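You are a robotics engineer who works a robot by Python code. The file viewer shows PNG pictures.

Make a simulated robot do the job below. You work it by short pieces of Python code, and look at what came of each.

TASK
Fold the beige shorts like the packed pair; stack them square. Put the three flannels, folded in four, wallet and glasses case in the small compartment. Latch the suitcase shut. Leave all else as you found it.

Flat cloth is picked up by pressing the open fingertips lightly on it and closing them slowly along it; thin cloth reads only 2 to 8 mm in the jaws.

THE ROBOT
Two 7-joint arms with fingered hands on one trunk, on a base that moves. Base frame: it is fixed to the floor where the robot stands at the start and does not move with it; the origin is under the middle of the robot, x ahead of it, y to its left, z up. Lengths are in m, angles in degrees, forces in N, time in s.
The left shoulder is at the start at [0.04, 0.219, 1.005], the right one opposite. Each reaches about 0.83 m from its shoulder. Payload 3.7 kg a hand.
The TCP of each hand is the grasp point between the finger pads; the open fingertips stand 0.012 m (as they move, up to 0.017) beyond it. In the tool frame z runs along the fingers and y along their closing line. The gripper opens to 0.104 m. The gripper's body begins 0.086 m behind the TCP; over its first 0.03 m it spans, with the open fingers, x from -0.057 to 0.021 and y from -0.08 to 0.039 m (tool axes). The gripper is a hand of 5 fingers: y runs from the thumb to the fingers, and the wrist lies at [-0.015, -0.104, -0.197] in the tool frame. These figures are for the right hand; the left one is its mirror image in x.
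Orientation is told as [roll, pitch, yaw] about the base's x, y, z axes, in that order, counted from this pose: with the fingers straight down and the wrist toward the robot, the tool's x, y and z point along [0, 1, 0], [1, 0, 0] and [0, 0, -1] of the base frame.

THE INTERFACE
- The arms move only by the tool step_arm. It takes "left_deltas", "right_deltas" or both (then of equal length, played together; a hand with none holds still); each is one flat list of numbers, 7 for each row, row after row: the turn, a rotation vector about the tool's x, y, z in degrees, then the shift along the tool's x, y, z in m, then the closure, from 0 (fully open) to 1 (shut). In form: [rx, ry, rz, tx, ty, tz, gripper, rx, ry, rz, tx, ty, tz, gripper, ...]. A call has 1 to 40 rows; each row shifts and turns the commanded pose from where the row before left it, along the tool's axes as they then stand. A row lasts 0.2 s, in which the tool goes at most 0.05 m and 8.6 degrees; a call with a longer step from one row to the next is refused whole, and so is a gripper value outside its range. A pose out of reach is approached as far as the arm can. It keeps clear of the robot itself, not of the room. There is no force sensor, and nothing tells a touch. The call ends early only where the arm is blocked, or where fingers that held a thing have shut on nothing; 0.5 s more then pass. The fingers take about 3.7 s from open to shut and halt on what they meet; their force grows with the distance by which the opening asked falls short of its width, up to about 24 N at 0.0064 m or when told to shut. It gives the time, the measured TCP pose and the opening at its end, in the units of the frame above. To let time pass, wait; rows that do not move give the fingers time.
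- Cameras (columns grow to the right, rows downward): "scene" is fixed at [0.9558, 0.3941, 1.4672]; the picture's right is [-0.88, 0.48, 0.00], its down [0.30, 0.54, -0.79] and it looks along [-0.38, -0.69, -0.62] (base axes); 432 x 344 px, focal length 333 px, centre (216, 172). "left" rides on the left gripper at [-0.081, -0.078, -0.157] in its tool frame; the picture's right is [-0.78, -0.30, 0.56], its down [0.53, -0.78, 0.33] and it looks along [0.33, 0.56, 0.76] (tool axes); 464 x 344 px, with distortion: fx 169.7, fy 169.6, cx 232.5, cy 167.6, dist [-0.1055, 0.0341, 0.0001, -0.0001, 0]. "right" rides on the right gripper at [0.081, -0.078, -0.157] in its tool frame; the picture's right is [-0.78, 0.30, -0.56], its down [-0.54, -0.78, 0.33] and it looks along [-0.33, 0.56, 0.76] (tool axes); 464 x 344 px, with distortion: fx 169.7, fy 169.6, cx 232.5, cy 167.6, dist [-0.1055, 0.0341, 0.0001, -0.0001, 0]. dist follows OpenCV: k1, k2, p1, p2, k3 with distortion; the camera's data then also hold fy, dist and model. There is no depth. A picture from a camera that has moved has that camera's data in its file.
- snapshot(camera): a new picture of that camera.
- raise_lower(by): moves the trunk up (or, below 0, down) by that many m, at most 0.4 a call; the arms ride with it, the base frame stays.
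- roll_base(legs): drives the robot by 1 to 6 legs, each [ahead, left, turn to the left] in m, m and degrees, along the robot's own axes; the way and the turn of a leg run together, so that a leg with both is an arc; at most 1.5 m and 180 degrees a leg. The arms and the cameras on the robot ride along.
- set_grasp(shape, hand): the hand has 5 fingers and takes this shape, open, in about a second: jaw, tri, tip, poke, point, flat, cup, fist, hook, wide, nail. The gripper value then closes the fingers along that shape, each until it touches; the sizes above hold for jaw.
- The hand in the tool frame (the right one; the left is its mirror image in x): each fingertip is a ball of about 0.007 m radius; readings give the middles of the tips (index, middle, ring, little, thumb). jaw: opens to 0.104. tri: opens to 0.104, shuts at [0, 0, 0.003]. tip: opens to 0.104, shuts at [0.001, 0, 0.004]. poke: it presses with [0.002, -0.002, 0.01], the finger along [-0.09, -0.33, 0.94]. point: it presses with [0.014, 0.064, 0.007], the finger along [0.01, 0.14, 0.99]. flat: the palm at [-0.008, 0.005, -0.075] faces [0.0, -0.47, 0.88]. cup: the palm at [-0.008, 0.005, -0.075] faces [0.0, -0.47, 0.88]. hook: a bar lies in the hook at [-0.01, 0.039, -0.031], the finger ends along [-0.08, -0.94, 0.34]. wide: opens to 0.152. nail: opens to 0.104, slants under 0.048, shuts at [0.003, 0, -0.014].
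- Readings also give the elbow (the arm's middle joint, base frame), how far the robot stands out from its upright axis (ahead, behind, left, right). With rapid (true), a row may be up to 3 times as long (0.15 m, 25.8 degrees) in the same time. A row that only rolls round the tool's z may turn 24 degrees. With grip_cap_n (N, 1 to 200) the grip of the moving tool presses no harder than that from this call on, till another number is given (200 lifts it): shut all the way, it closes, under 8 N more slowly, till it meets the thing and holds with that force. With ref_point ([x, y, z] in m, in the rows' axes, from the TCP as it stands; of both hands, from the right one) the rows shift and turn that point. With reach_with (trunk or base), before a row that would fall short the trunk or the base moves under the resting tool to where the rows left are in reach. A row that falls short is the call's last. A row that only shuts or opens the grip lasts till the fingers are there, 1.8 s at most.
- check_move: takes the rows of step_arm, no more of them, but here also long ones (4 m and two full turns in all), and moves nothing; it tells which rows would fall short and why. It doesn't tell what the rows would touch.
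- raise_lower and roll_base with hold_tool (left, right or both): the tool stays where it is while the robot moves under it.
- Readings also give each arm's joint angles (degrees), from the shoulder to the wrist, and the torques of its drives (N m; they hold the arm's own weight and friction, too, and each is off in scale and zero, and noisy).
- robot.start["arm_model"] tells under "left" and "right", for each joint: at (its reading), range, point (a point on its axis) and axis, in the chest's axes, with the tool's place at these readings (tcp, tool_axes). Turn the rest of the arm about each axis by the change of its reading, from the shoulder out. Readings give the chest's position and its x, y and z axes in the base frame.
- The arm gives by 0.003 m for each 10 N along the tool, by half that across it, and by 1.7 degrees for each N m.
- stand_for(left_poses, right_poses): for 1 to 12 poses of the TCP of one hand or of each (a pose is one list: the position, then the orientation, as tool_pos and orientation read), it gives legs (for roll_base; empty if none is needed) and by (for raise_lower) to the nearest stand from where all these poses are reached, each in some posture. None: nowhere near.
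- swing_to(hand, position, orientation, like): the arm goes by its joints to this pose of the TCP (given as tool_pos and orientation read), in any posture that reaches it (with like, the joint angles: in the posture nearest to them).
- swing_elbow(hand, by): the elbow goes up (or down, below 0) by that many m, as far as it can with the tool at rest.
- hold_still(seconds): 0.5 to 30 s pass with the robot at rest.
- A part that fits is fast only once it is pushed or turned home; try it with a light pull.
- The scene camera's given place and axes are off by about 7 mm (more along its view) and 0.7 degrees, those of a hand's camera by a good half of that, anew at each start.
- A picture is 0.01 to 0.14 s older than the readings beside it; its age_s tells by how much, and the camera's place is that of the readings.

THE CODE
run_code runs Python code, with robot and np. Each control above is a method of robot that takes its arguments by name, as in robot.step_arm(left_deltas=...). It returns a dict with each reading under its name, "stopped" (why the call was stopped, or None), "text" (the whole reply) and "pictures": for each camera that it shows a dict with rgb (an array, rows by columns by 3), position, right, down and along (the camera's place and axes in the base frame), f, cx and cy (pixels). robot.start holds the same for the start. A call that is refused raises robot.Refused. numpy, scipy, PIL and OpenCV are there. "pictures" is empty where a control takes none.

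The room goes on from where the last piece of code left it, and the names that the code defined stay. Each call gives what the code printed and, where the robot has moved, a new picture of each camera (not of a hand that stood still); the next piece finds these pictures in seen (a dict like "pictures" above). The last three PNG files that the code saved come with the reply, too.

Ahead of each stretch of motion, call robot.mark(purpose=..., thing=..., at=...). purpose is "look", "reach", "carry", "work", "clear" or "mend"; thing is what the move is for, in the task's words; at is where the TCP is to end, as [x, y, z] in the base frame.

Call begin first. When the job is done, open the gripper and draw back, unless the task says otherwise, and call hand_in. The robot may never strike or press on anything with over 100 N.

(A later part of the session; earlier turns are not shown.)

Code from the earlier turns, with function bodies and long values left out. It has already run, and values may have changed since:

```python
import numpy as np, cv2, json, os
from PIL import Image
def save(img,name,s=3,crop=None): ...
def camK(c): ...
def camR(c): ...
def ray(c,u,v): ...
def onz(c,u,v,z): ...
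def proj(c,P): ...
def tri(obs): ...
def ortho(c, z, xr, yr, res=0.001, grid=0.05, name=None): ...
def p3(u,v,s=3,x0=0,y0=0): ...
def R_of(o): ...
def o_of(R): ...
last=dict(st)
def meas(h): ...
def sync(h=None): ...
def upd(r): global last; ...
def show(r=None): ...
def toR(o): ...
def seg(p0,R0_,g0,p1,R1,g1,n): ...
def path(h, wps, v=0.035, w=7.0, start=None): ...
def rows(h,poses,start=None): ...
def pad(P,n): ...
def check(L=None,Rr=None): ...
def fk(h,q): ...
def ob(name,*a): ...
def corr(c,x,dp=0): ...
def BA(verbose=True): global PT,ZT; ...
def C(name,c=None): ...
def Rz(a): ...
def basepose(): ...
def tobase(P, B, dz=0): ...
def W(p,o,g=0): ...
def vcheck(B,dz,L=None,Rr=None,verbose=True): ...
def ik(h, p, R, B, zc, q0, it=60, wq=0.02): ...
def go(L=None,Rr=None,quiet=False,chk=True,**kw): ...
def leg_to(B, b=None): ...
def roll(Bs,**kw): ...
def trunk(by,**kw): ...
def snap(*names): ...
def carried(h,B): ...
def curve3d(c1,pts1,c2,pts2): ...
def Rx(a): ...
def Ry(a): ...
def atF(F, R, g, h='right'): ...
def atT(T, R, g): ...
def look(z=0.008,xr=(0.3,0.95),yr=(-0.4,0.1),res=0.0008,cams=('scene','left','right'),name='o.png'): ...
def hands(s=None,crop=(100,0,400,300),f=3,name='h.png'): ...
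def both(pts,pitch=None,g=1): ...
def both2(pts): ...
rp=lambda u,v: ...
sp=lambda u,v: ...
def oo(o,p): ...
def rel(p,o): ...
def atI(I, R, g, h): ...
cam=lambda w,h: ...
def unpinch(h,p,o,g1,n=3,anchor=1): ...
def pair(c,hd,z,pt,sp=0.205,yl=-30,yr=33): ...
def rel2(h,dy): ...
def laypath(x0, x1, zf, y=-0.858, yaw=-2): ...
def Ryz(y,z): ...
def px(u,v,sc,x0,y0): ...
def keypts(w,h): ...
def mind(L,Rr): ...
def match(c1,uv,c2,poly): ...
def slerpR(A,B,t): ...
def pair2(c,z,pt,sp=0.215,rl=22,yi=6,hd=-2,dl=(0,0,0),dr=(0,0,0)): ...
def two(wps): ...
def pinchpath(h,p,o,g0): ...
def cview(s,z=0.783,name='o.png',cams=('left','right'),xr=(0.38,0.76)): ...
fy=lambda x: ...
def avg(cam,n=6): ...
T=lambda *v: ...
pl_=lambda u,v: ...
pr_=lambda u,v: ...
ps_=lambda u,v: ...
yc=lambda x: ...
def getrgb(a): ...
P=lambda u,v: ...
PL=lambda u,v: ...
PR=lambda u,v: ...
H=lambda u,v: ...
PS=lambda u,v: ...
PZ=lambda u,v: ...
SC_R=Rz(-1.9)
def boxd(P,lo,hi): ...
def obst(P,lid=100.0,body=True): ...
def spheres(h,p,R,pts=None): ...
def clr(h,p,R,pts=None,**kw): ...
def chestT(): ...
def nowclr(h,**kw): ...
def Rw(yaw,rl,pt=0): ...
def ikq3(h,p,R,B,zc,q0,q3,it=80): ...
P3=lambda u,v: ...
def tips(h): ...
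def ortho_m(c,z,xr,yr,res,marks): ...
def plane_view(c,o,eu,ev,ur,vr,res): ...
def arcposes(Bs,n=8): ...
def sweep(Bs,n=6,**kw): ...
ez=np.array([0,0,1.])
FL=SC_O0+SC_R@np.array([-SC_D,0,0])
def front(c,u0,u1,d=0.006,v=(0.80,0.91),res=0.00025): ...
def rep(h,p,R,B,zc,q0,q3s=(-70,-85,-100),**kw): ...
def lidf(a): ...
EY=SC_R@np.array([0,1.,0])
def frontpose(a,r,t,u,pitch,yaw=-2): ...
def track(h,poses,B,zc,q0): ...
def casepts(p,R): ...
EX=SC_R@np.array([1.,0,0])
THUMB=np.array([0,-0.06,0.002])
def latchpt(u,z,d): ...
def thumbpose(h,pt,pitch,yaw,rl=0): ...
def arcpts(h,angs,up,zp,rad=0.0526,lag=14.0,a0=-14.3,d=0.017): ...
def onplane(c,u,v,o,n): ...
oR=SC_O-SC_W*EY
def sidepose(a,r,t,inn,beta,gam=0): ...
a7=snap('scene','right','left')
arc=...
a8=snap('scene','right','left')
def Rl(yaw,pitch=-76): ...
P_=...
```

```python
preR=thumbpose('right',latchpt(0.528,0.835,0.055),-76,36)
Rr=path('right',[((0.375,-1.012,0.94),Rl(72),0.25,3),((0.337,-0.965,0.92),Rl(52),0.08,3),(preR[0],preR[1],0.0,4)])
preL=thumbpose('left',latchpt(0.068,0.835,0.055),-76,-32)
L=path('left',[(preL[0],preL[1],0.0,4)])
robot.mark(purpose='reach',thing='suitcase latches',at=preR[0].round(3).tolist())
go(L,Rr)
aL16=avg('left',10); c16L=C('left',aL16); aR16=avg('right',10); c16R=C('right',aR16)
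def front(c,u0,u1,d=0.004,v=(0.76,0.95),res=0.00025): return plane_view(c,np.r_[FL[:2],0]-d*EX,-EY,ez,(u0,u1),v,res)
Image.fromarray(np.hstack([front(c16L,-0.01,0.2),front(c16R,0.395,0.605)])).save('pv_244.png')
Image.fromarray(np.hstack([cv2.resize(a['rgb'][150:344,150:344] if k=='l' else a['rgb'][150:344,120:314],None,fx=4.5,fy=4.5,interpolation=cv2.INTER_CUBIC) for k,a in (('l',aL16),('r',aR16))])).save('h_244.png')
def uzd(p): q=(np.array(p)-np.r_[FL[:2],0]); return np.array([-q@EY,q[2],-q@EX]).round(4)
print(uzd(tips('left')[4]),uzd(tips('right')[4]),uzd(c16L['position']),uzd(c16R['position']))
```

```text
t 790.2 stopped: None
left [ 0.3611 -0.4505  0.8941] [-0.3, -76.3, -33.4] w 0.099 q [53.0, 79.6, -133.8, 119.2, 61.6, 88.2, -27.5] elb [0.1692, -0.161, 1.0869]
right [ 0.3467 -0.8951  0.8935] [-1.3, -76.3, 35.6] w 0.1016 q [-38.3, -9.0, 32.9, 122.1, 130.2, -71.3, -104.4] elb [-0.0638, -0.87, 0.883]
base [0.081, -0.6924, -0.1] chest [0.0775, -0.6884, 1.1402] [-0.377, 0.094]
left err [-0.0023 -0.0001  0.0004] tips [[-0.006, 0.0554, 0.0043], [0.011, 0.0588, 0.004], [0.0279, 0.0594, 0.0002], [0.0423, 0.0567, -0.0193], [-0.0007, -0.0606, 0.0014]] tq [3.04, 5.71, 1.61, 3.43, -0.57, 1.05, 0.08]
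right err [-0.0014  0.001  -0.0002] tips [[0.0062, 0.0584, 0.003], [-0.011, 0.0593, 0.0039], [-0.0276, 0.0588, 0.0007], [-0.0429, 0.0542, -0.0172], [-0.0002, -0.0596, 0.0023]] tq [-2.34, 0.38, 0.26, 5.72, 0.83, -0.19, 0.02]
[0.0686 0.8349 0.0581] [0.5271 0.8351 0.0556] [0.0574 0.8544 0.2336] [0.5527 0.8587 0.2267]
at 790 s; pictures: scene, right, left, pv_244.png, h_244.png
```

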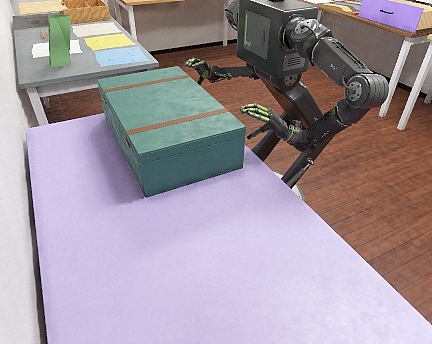

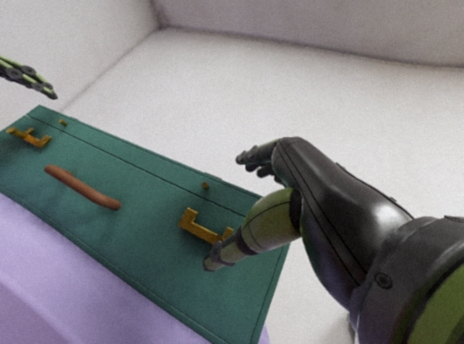

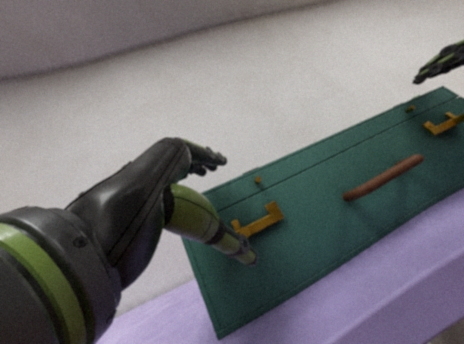

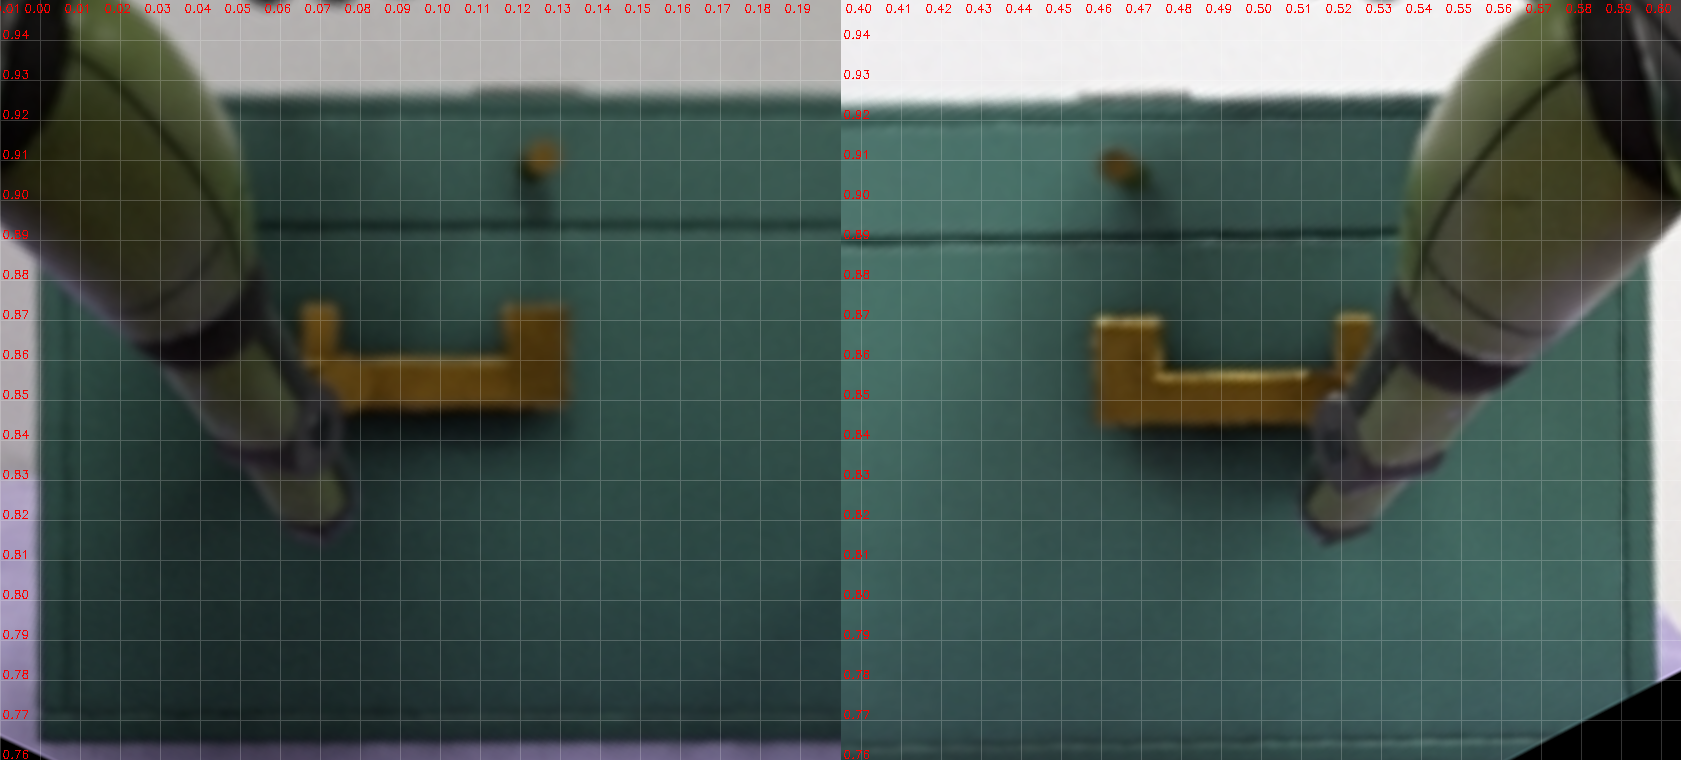

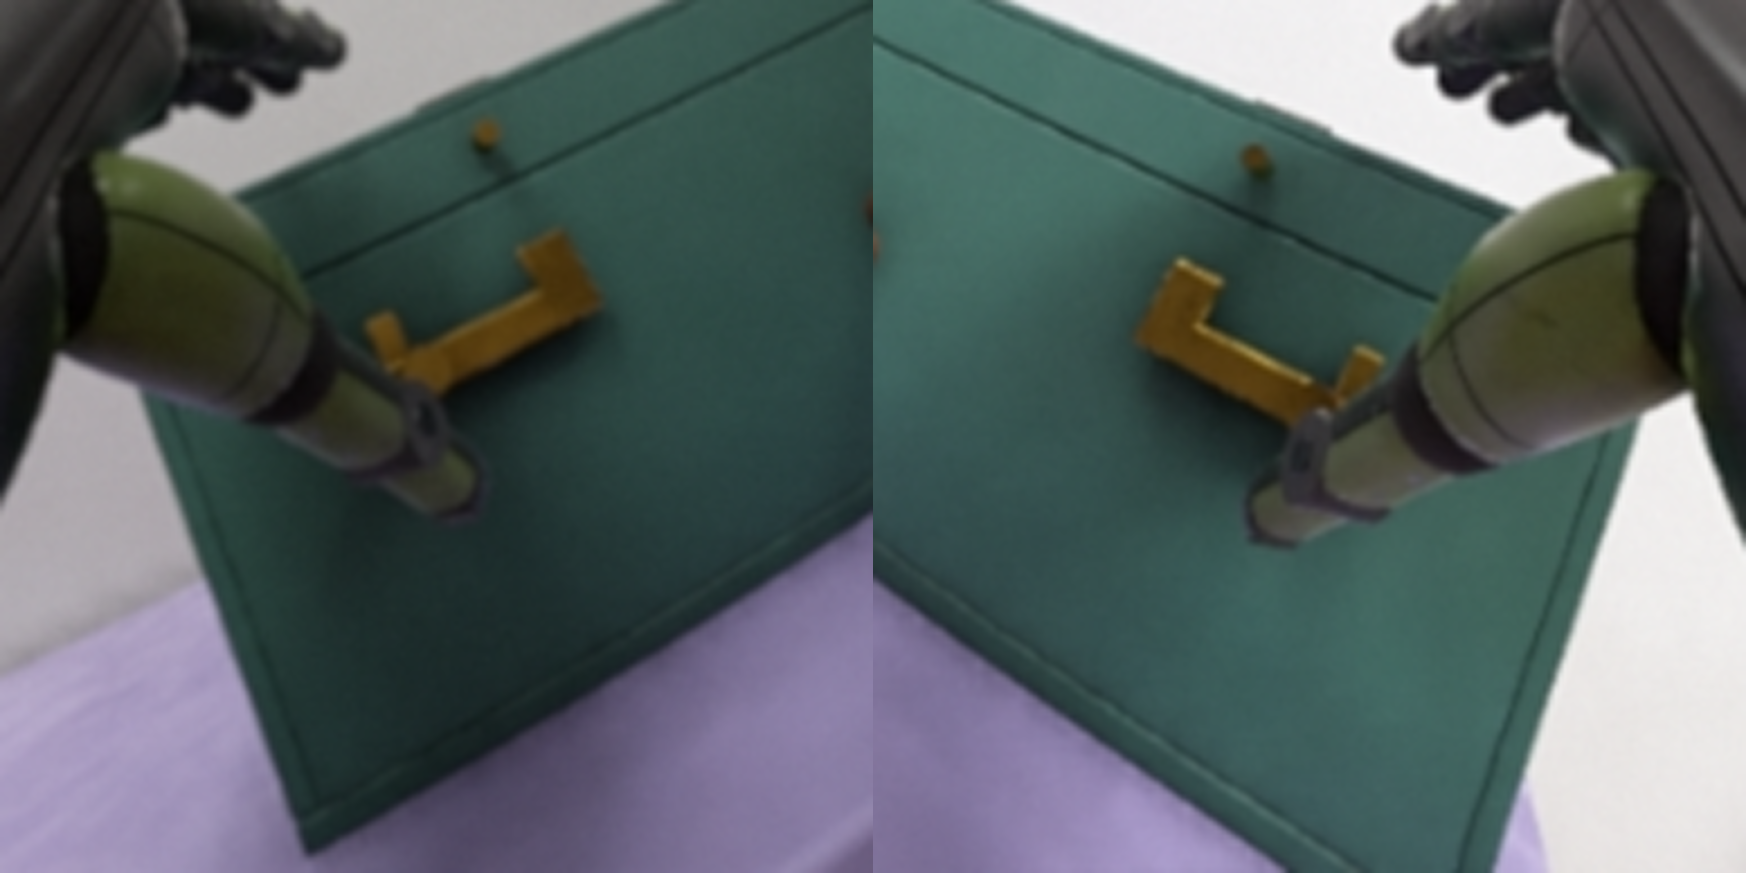

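```python
from scipy.optimize import least_squares
LAT={'left':dict(up=0.1243,zp=0.866,wall=0.0,sg=-1,yaw=-32),'right':dict(up=0.4699,zp=0.8626,wall=0.008,sg=1,yaw=36)}
def knob(h,a):
    l=LAT[h]; th=np.radians(a-14.2); return np.array([l['up']+l['sg']*0.0488*np.cos(th),l['zp']+0.0488*np.sin(th)]),np.array([-l['sg']*np.sin(th),np.cos(th)])
def contact(h,a,tip,R):
    l=LAT[h]; K,T=knob(h,a); s=R@np.array([0,0.22,-0.975]); s=np.array([-s@EY,s[2],-s@EX])
    P=np.array([tip[0],tip[1],l['wall']+0.016])+np.linspace(0,0.04,401)[:,None]*s
    v=K-P[:,:2]; rr=np.linalg.norm(v,axis=1); dd=np.maximum(P[:,2]-(l['wall']+0.027),0)
    dist=np.hypot(np.maximum(rr-0.006,1e-6),dd)-0.0078; i=dist.argmin()
    return dist[i],v[i]/rr[i],P[i,2]-l['wall']
def tipfor(h,a,gap=0.0):
    l=LAT[h]; R=Rl(l['yaw']); K,T=knob(h,a)
    def f(x):
        d,n,_=contact(h,a,x,R); return [(d-gap)*1000,(n[0]*T[1]-n[1]*T[0])*10]
    return least_squares(f,K-0.018*T,diff_step=1e-3).x
def lpose(h,uz,dd=0.016):
    l=LAT[h]; R=Rl(l['yaw']); return latchpt(uz[0],uz[1],l['wall']+dd)-R@THUMB,R
for h in LAT:
    for a in (0,15,30,45,60,75,90):
        x=tipfor(h,a); print(h,a,'knob',knob(h,a)[0].round(4),'tip',x.round(4),np.round(contact(h,a,x,Rl(LAT[h]['yaw']))[2],4))
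    p,R=lpose(h,tipfor(h,0,0.005)); print('  fingers',[uzd(p+R@np.array(t)) for t in last[h+'_fingertips'][:4]])
```

```text
left 0 knob [0.077 0.854] tip [0.0898 0.8328] 0.0316
left 15 knob [0.0755 0.8667] tip [0.0846 0.8451] 0.0309
left 30 knob [0.0773 0.8793] tip [0.0699 0.8668] 0.0197
left 45 knob [0.0824 0.891 ] tip [0.0728 0.8808] 0.0161
left 60 knob [0.0903 0.901 ] tip [0.0804 0.8914] 0.016
left 75 knob [0.1005 0.9086] tip [0.0884 0.9019] 0.016
left 90 knob [0.1123 0.9133] tip [0.099  0.9099] 0.016
  fingers [array([ 0.1137,  0.9386, -0.0064]), array([ 0.0995,  0.942 , -0.0158]), array([ 0.0833,  0.9435, -0.0218]), array([ 0.0607,  0.9456, -0.0128])]
right 0 knob [0.5172 0.8506] tip [0.5027 0.829 ] 0.0318
right 15 knob [0.5187 0.8633] tip [0.508  0.8413] 0.031
right 30 knob [0.5169 0.8759] tip [0.5249 0.8645] 0.0173
right 45 knob [0.5118 0.8876] tip [0.5141 0.8714] 0.0252
right 60 knob [0.5039 0.8976] tip [0.5138 0.888 ] 0.016
right 75 knob [0.4937 0.9052] tip [0.5058 0.8985] 0.016
right 90 knob [0.4819 0.9099] tip [0.4952 0.9065] 0.016
  fingers [array([0.4771, 0.9379, 0.0037]), array([ 0.4904,  0.9386, -0.0073]), array([ 0.5057,  0.9389, -0.0145]), array([ 0.529 ,  0.9387, -0.0085])]
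at 790 s; pictures: none, as the robot has not moved
```

```python
from scipy.optimize import brentq
REL=[(0.0425,-0.033),(0.0435,-0.026),(0.047,-0.017),(0.0505,-0.008),(0.0525,0.001),(0.0515,0.0135),(0.0445,0.025),(0.036,0.0358),(0.0305,0.0405),(0.0253,0.044)]
def reltip(h,r): l=LAT[h]; return np.array([l['up']+l['sg']*r[0],l['zp']+r[1]])
for h in LAT:
    R=Rl(LAT[h]['yaw'])
    for r_ in REL:
        x=reltip(h,r_); A=np.arange(110,-20,-0.5); d=np.array([contact(h,a,x,R)[0] for a in A]); i=np.argmax(d<0)
        a=A[i]; n=contact(h,a,x,R)[1]; T=knob(h,a)[1]
        print(h,x.round(4),'latch',a,'dev',np.degrees(np.arccos(np.clip(n@T,-1,1))).round(0))
PL_=path('left',[(*lpose('left',reltip('left',REL[0]),0.035),0,1),(*lpose('left',reltip('left',REL[0])),0,2)]+[(*lpose('left',reltip('left',r_)),0,1) for r_ in REL[1:]])
PR_=path('right',[(*lpose('right',reltip('right',REL[0]),0.033),0,1),(*lpose('right',reltip('right',REL[0])),0,2)]+[(*lpose('right',reltip('right',r_)),0,1) for r_ in REL[1:]])
t=check(PL_,PR_)
```

```text
left [0.0818 0.833 ] latch -0.5 dev 32.0
left [0.0808 0.84  ] latch 8.0 dev 22.0
left [0.0773 0.849 ] latch 17.0 dev 25.0
left [0.0738 0.858 ] latch 24.0 dev 34.0
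left [0.0718 0.867 ] latch 31.0 dev 27.0
left [0.0728 0.8795] latch 43.5 dev 14.0
left [0.0798 0.891 ] latch 59.0 dev 2.0
left [0.0883 0.9018] latch 74.5 dev 1.0
left [0.0938 0.9065] latch 83.0 dev 0.0
left [0.099 0.91 ] latch 90.0 dev 0.0
right [0.5124 0.8296] latch -0.5 dev 37.0
right [0.5134 0.8366] latch 8.0 dev 27.0
right [0.5169 0.8456] latch 16.5 dev 29.0
right [0.5204 0.8546] latch 23.5 dev 31.0
right [0.5224 0.8636] latch 31.0 dev 24.0
right [0.5214 0.8761] latch 43.5 dev 11.0
right [0.5144 0.8876] latch 59.0 dev 2.0
right [0.5059 0.8984] latch 74.5 dev 1.0
right [0.5004 0.9031] latch 83.0 dev 0.0
right [0.4952 0.9066] latch 90.0 dev 0.0
every row is in reach
left fingertips at the last pose, as now bent (base frame): [[0.41, -0.497, 1.023], [0.421, -0.484, 1.025], [0.427, -0.468, 1.027], [0.419, -0.444, 1.029], [0.388, -0.475, 0.911]]
right fingertips at the last pose, as now bent (base frame): [[0.389, -0.85, 1.022], [0.4, -0.863, 1.022], [0.407, -0.879, 1.023], [0.4, -0.902, 1.022], [0.368, -0.871, 0.908]]
at 790 s; pictures: scene
```

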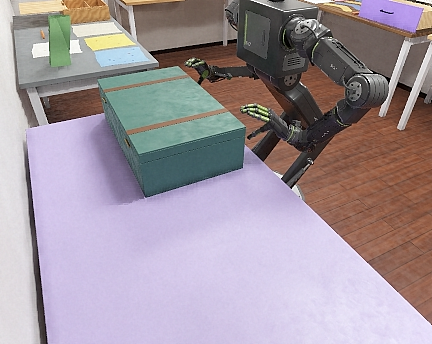

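```python
DD={'left':0.014,'right':0.0148}
def lp_(h,r_,dd=None,n=1): return (*lpose(h,reltip(h,r_),DD[h] if dd is None else dd),0,n)
robot.mark(purpose='work',thing='suitcase latches',at=lpose('right',reltip('right',REL[-1]))[0].round(3).tolist())
PP={h:path(h,[lp_(h,REL[0],0.033),lp_(h,REL[0],None,2)]+[lp_(h,r_) for r_ in REL[1:6]]) for h in LAT}
go(PP['left'],PP['right'])
def latchview(name):
    a=avg('left',6); b=avg('right',6)
    Image.fromarray(np.hstack([front(C('left',a),0.02,0.18,0.005,(0.81,0.95),0.0002),front(C('right',b),0.41,0.57,0.013,(0.81,0.95),0.0002)])).save(name)
    print(uzd(tips('left')[4]),uzd(tips('right')[4])); return a,b
a,b=latchview('pv_245.png')
Image.fromarray(np.hstack([cv2.resize(a['rgb'][170:330,170:330],None,fx=5,fy=5,interpolation=cv2.INTER_CUBIC),cv2.resize(b['rgb'][170:330,134:294],None,fx=5,fy=5,interpolation=cv2.INTER_CUBIC)])).save('h_245.png')
```

```text
t 792.8 stopped: None
left [ 0.4016 -0.4563  0.9386] [-0.1, -76.3, -33.6] w 0.101 q [53.9, 86.1, -121.4, 125.8, 64.7, 75.7, -22.6] elb [0.1449, -0.155, 1.109]
right [ 0.3784 -0.8901  0.9348] [-0.2, -76.2, 34.5] w 0.0974 q [-39.3, 2.2, 25.3, 129.2, 133.8, -54.4, -103.4] elb [-0.0679, -0.929, 0.8829]
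base [0.081, -0.6924, -0.1] chest [0.0777, -0.6884, 1.1391] [-0.377, 0.094]
left err [-0.0026  0.0003  0.0004] tips [[-0.006, 0.0554, 0.0043], [0.011, 0.0588, 0.004], [0.0279, 0.0594, 0.0002], [0.0423, 0.0567, -0.0193], [0.0013, -0.0592, 0.0016]] tq [3.5, 5.35, 2.96, 3.64, -0.58, 1.08, 0.16]
right err [-0.0021  0.0005 -0.    ] tips [[0.0062, 0.0584, 0.003], [-0.011, 0.0593, 0.0039], [-0.0276, 0.0588, 0.0007], [-0.0429, 0.0542, -0.0172], [0.0006, -0.0598, 0.0007]] tq [-1.39, 1.97, 1.06, 6.23, 0.86, -0.25, 0.05]
[0.0716 0.8807 0.0159] [0.5212 0.8766 0.0261]
at 795 s; pictures: scene, right, left, pv_245.png, h_245.png
```

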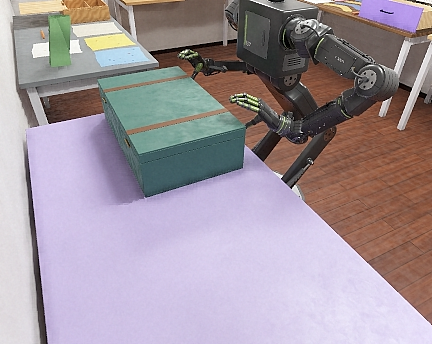

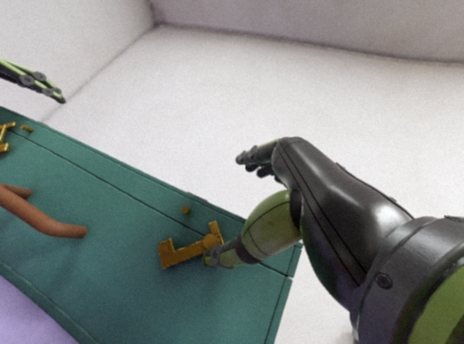

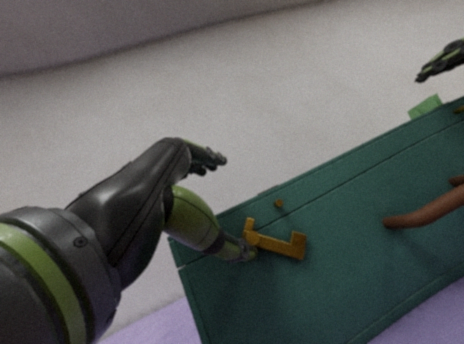

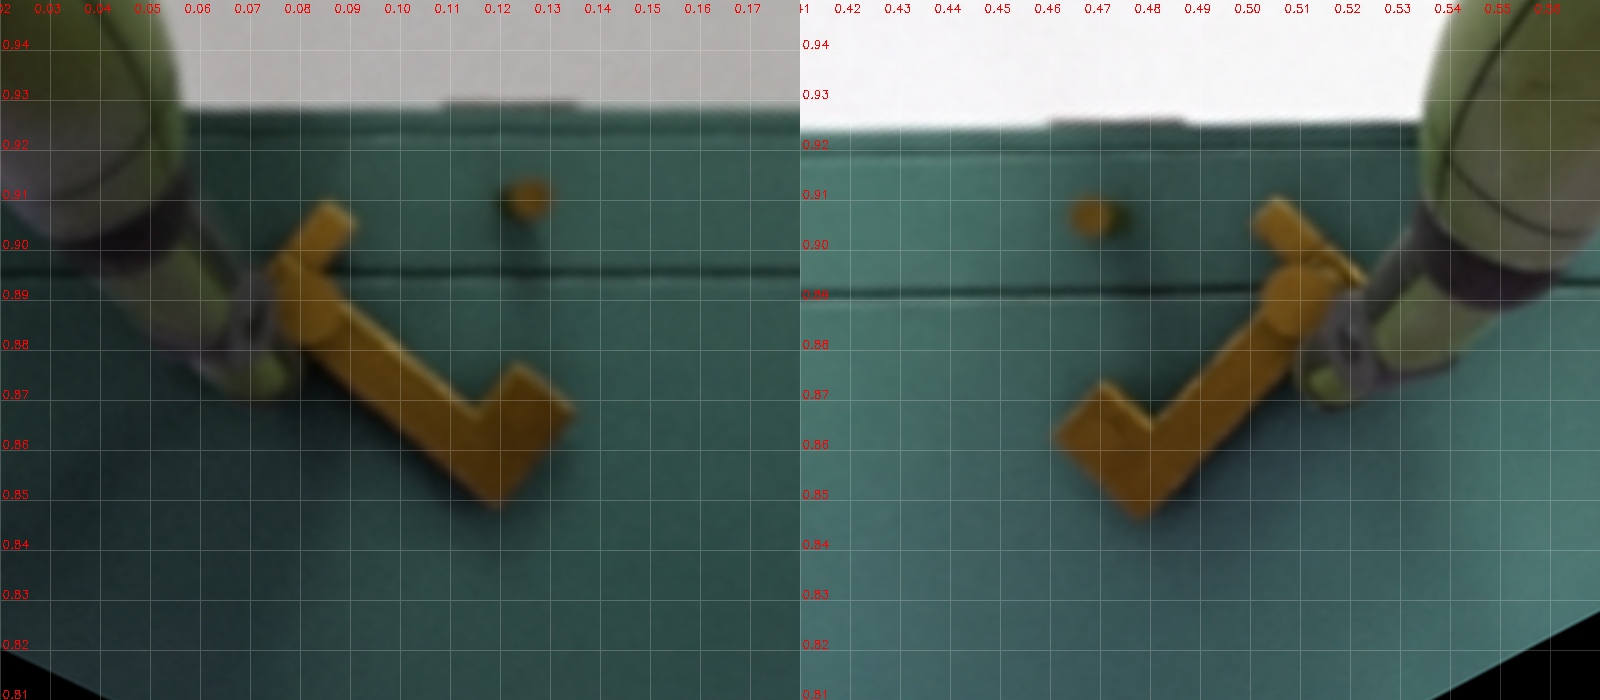

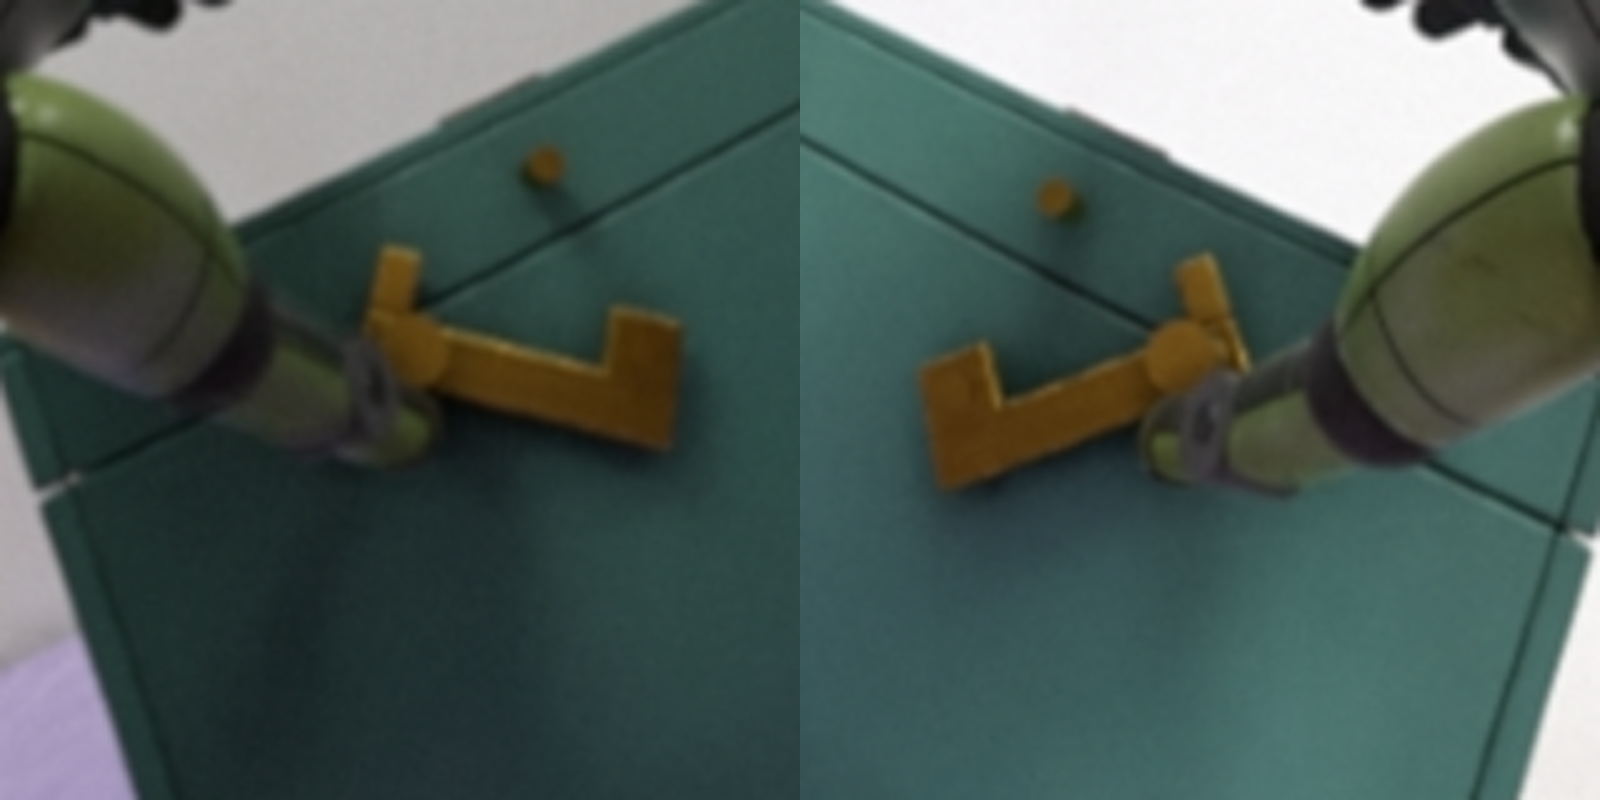

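```python
LAT['right']['up']=0.4712
PP={h:path(h,[lp_(h,r_) for r_ in REL[6:]]+[lp_(h,REL[-1])]) for h in LAT}
go(PP['left'],PP['right'])
a,b=latchview('pv_246.png')
Image.fromarray(np.hstack([cv2.resize(a['rgb'][170:330,170:330],None,fx=5,fy=5,interpolation=cv2.INTER_CUBIC),cv2.resize(b['rgb'][170:330,134:294],None,fx=5,fy=5,interpolation=cv2.INTER_CUBIC)])).save('h_246.png')
```

```text
t 798.4 stopped: None
left [ 0.401  -0.4821  0.969 ] [0.0, -76.2, -33.7] w 0.0944 q [55.2, 87.5, -119.6, 133.5, 67.7, 70.5, -27.7] elb [0.1399, -0.1549, 1.1148]
right [ 0.3794 -0.866   0.9655] [-0.4, -76.2, 34.8] w 0.095 q [-41.6, 5.2, 20.3, 136.6, 132.6, -45.4, -102.9] elb [-0.0772, -0.9442, 0.8931]
base [0.081, -0.6924, -0.1] chest [0.0775, -0.6886, 1.1402] [-0.377, 0.094]
left err [-0.0024  0.0007  0.0003] tips [[-0.006, 0.0554, 0.0043], [0.011, 0.0588, 0.004], [0.0279, 0.0594, 0.0002], [0.0423, 0.0567, -0.0193], [-0.0013, -0.0558, 0.0028]] tq [4.16, 5.69, 2.72, 4.14, -0.68, 0.97, 0.22]
right err [-0.002  -0.0003  0.0002] tips [[0.0062, 0.0584, 0.003], [-0.011, 0.0593, 0.0039], [-0.0276, 0.0588, 0.0007], [-0.0432, 0.0569, -0.0186], [0.0, -0.0566, 0.0015]] tq [-2.4, 1.07, 0.59, 6.33, 0.72, -0.23, 0.09]
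[0.1006 0.9141 0.0154] [0.4967 0.9102 0.0242]
at 801 s; pictures: scene, right, left, pv_246.png, h_246.png
```

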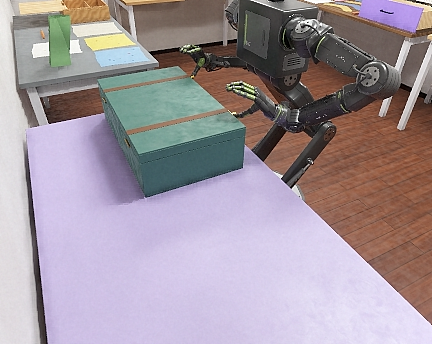

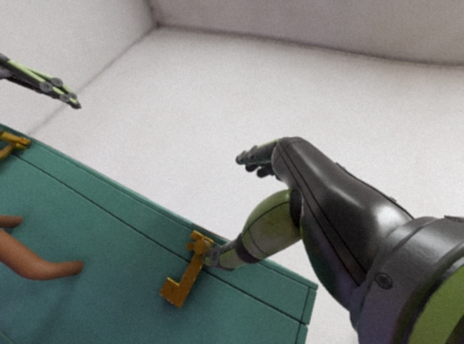

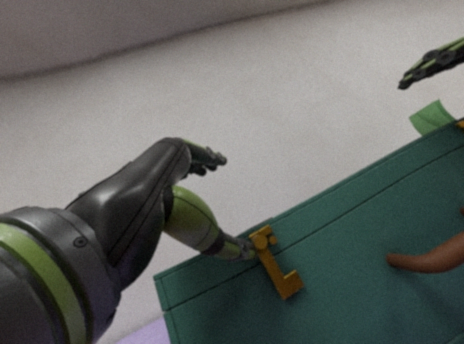

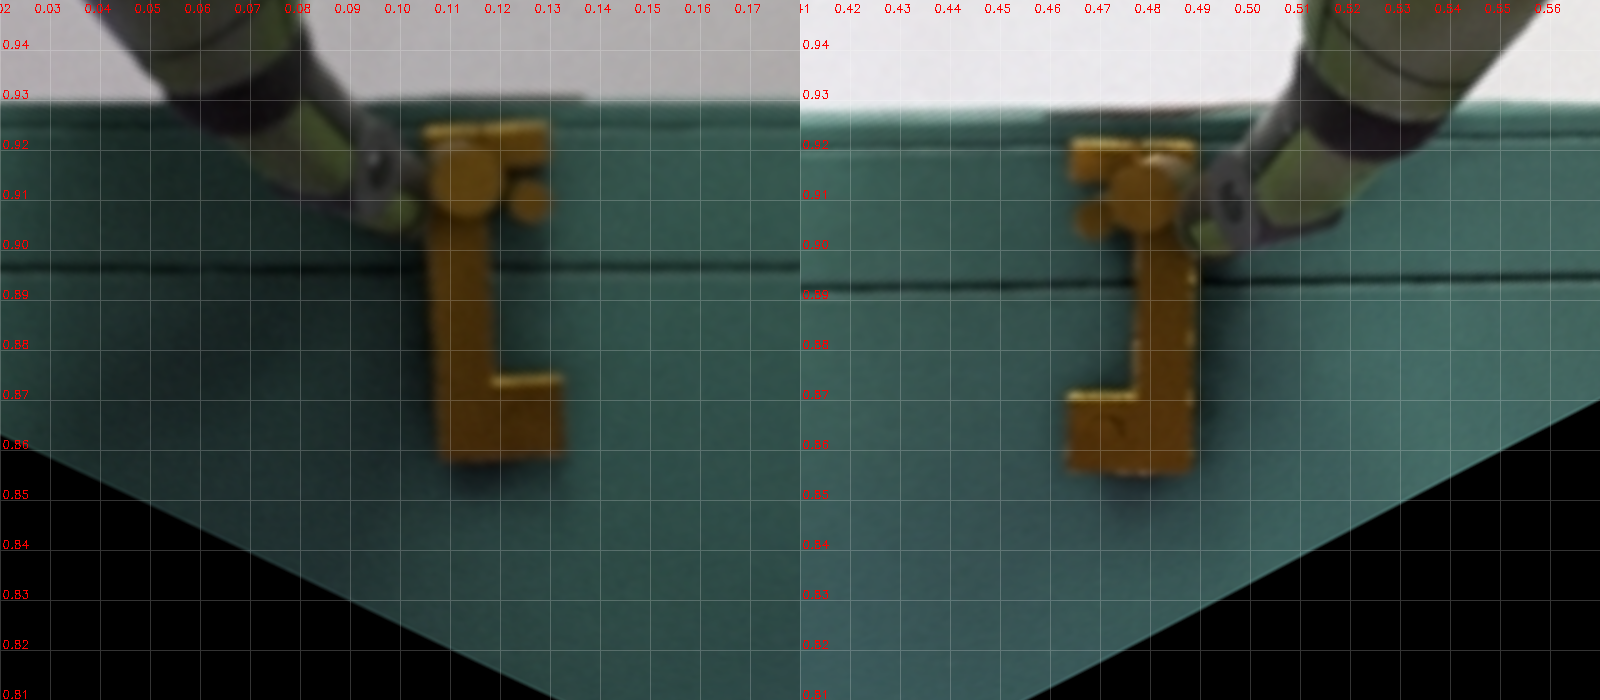

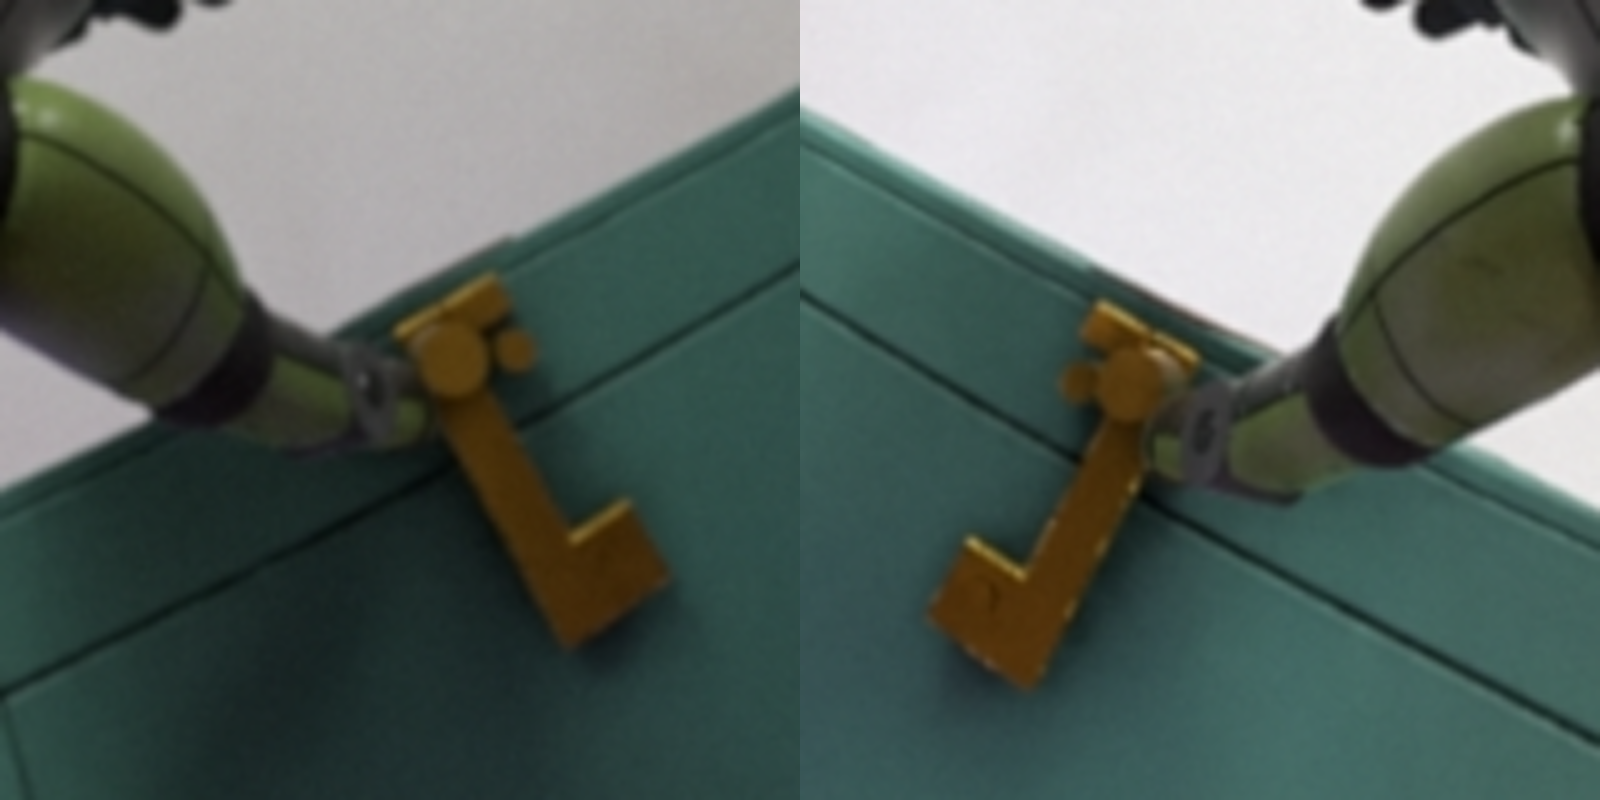

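```python
PP={'left':path('left',[lp_('left',(0.0218,0.0435),None,2)]),'right':path('right',[lp_('right',(0.0225,0.0440),None,2)])}
go(PP['left'],PP['right'])
a,b=latchview('pv_247.png')
```

```text
t 803.9 stopped: None
left [ 0.401  -0.4859  0.9692] [0.3, -76.2, -34.0] w 0.0931 q [55.0, 86.8, -119.5, 133.8, 68.1, 70.4, -28.7] elb [0.143, -0.1551, 1.1119]
right [ 0.3794 -0.8634  0.9656] [-0.6, -76.1, 34.9] w 0.0941 q [-41.6, 5.0, 19.9, 136.9, 132.1, -45.2, -102.9] elb [-0.0771, -0.943, 0.8921]
base [0.0809, -0.6924, -0.1] chest [0.0773, -0.6886, 1.1402] [-0.377, 0.094]
left err [-0.0022  0.0004  0.001 ] tips [[-0.006, 0.0554, 0.0043], [0.011, 0.0588, 0.004], [0.0279, 0.0594, 0.0002], [0.0423, 0.0567, -0.0193], [-0.0009, -0.0551, 0.0023]] tq [3.52, 4.58, 2.78, 4.56, -0.75, 0.94, 0.24]
right err [-0.0021 -0.0005  0.0003] tips [[0.0062, 0.0584, 0.003], [-0.011, 0.0593, 0.0039], [-0.0276, 0.0588, 0.0007], [-0.0432, 0.0569, -0.0186], [0.0, -0.0566, 0.0015]] tq [-2.6, 0.82, -0.05, 6.72, 0.64, -0.46, 0.08]
[0.1038 0.9151 0.0153] [0.4941 0.9103 0.0244]
at 806 s; pictures: scene, left, pv_247.png
```

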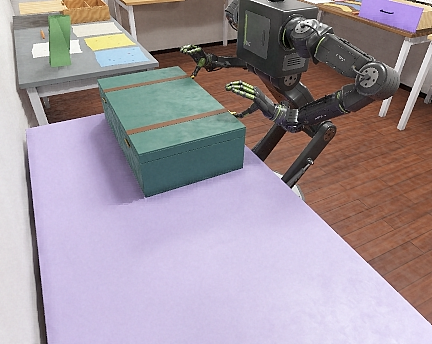

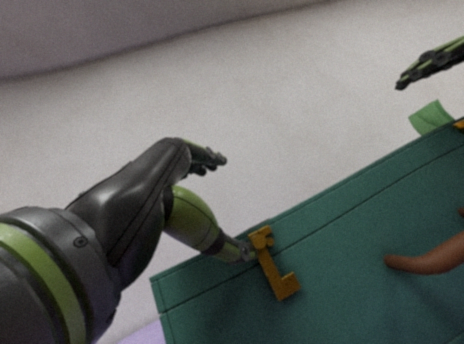

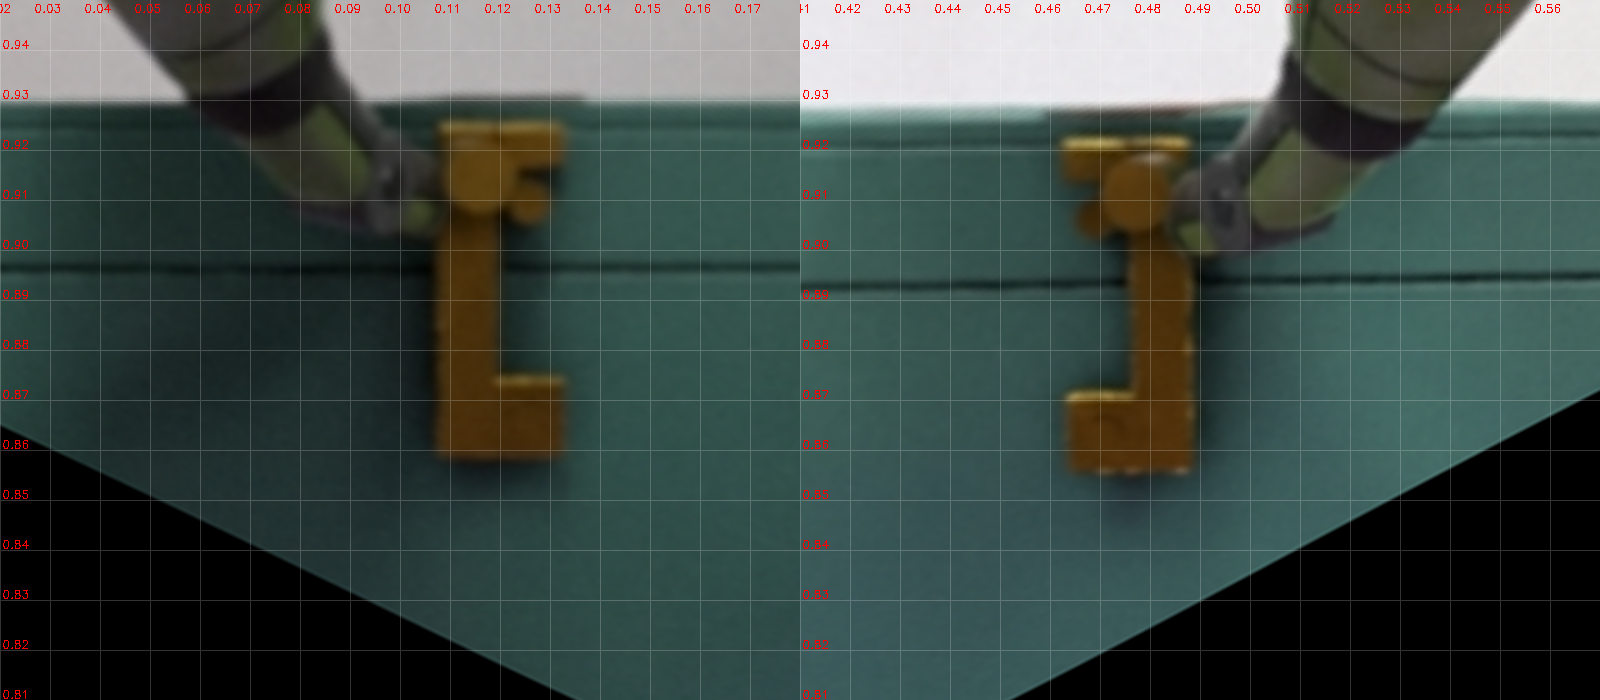

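```python
robot.mark(purpose='clear',thing='suitcase latches',at=[0.19,-0.90,0.95])
PP={h:path(h,[lp_(h,(0.032,0.042),0.019,1),lp_(h,(0.05,0.032),0.04,2)]) for h in LAT}
go(PP['left'],PP['right'])
a,b=latchview('pv_248.png')
r=upd(robot.roll_base(legs=[[-0.16,0,0]])); sync(); show(r)
s=snap('scene','left','right'); hands(s,(0,0,464,344),2,'h_248.png'); save(s['scene']['rgb'],'sc_248.png',3)
```

```text
t 807.9 stopped: None
left [ 0.3754 -0.4574  0.9573] [-0.2, -76.3, -33.5] w 0.099 q [51.8, 91.1, -121.6, 130.8, 61.4, 75.5, -23.4] elb [0.1222, -0.153, 1.126]
right [ 0.3529 -0.8894  0.9539] [-0.1, -76.2, 34.4] w 0.1 q [-45.6, 3.0, 26.6, 134.1, 138.1, -53.5, -105.1] elb [-0.0949, -0.9341, 0.9059]
base [0.0809, -0.6924, -0.1] chest [0.077, -0.6887, 1.1399] [-0.377, 0.094]
left err [-0.0028 -0.0002  0.0006] tips [[-0.006, 0.0554, 0.0043], [0.011, 0.0588, 0.004], [0.0279, 0.0594, 0.0002], [0.0423, 0.0567, -0.0193], [0.0007, -0.0587, 0.0023]] tq [2.43, 6.24, 2.35, 3.28, -0.49, 1.08, 0.13]
right err [-0.0025  0.0002  0.0006] tips [[0.0062, 0.0584, 0.003], [-0.011, 0.0593, 0.0039], [-0.0276, 0.0588, 0.0007], [-0.0432, 0.0569, -0.0186], [-0.0004, -0.06, 0.0017]] tq [-2.46, 1.93, 0.72, 5.73, 0.64, -0.1, 0.08]
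[0.0745 0.8997 0.0417] [0.5215 0.8952 0.0502]
t 809.8 stopped: None
left [ 0.2158 -0.4567  0.9574] [0.0, -76.3, -33.6] w 0.101 q [51.7, 91.1, -121.6, 130.8, 61.3, 75.5, -23.4] elb [-0.0369, -0.153, 1.1261]
right [ 0.1931 -0.8892  0.9542] [-0.3, -76.2, 34.6] w 0.1 q [-45.6, 3.0, 26.6, 134.1, 138.0, -53.5, -105.1] elb [-0.254, -0.934, 0.906]
base [-0.0808, -0.6882, -0.4] chest [-0.0828, -0.6881, 1.1403] [-0.378, 0.094]
at 810 s; pictures: scene, right, left, pv_248.png, h_248.png, sc_248.png
```

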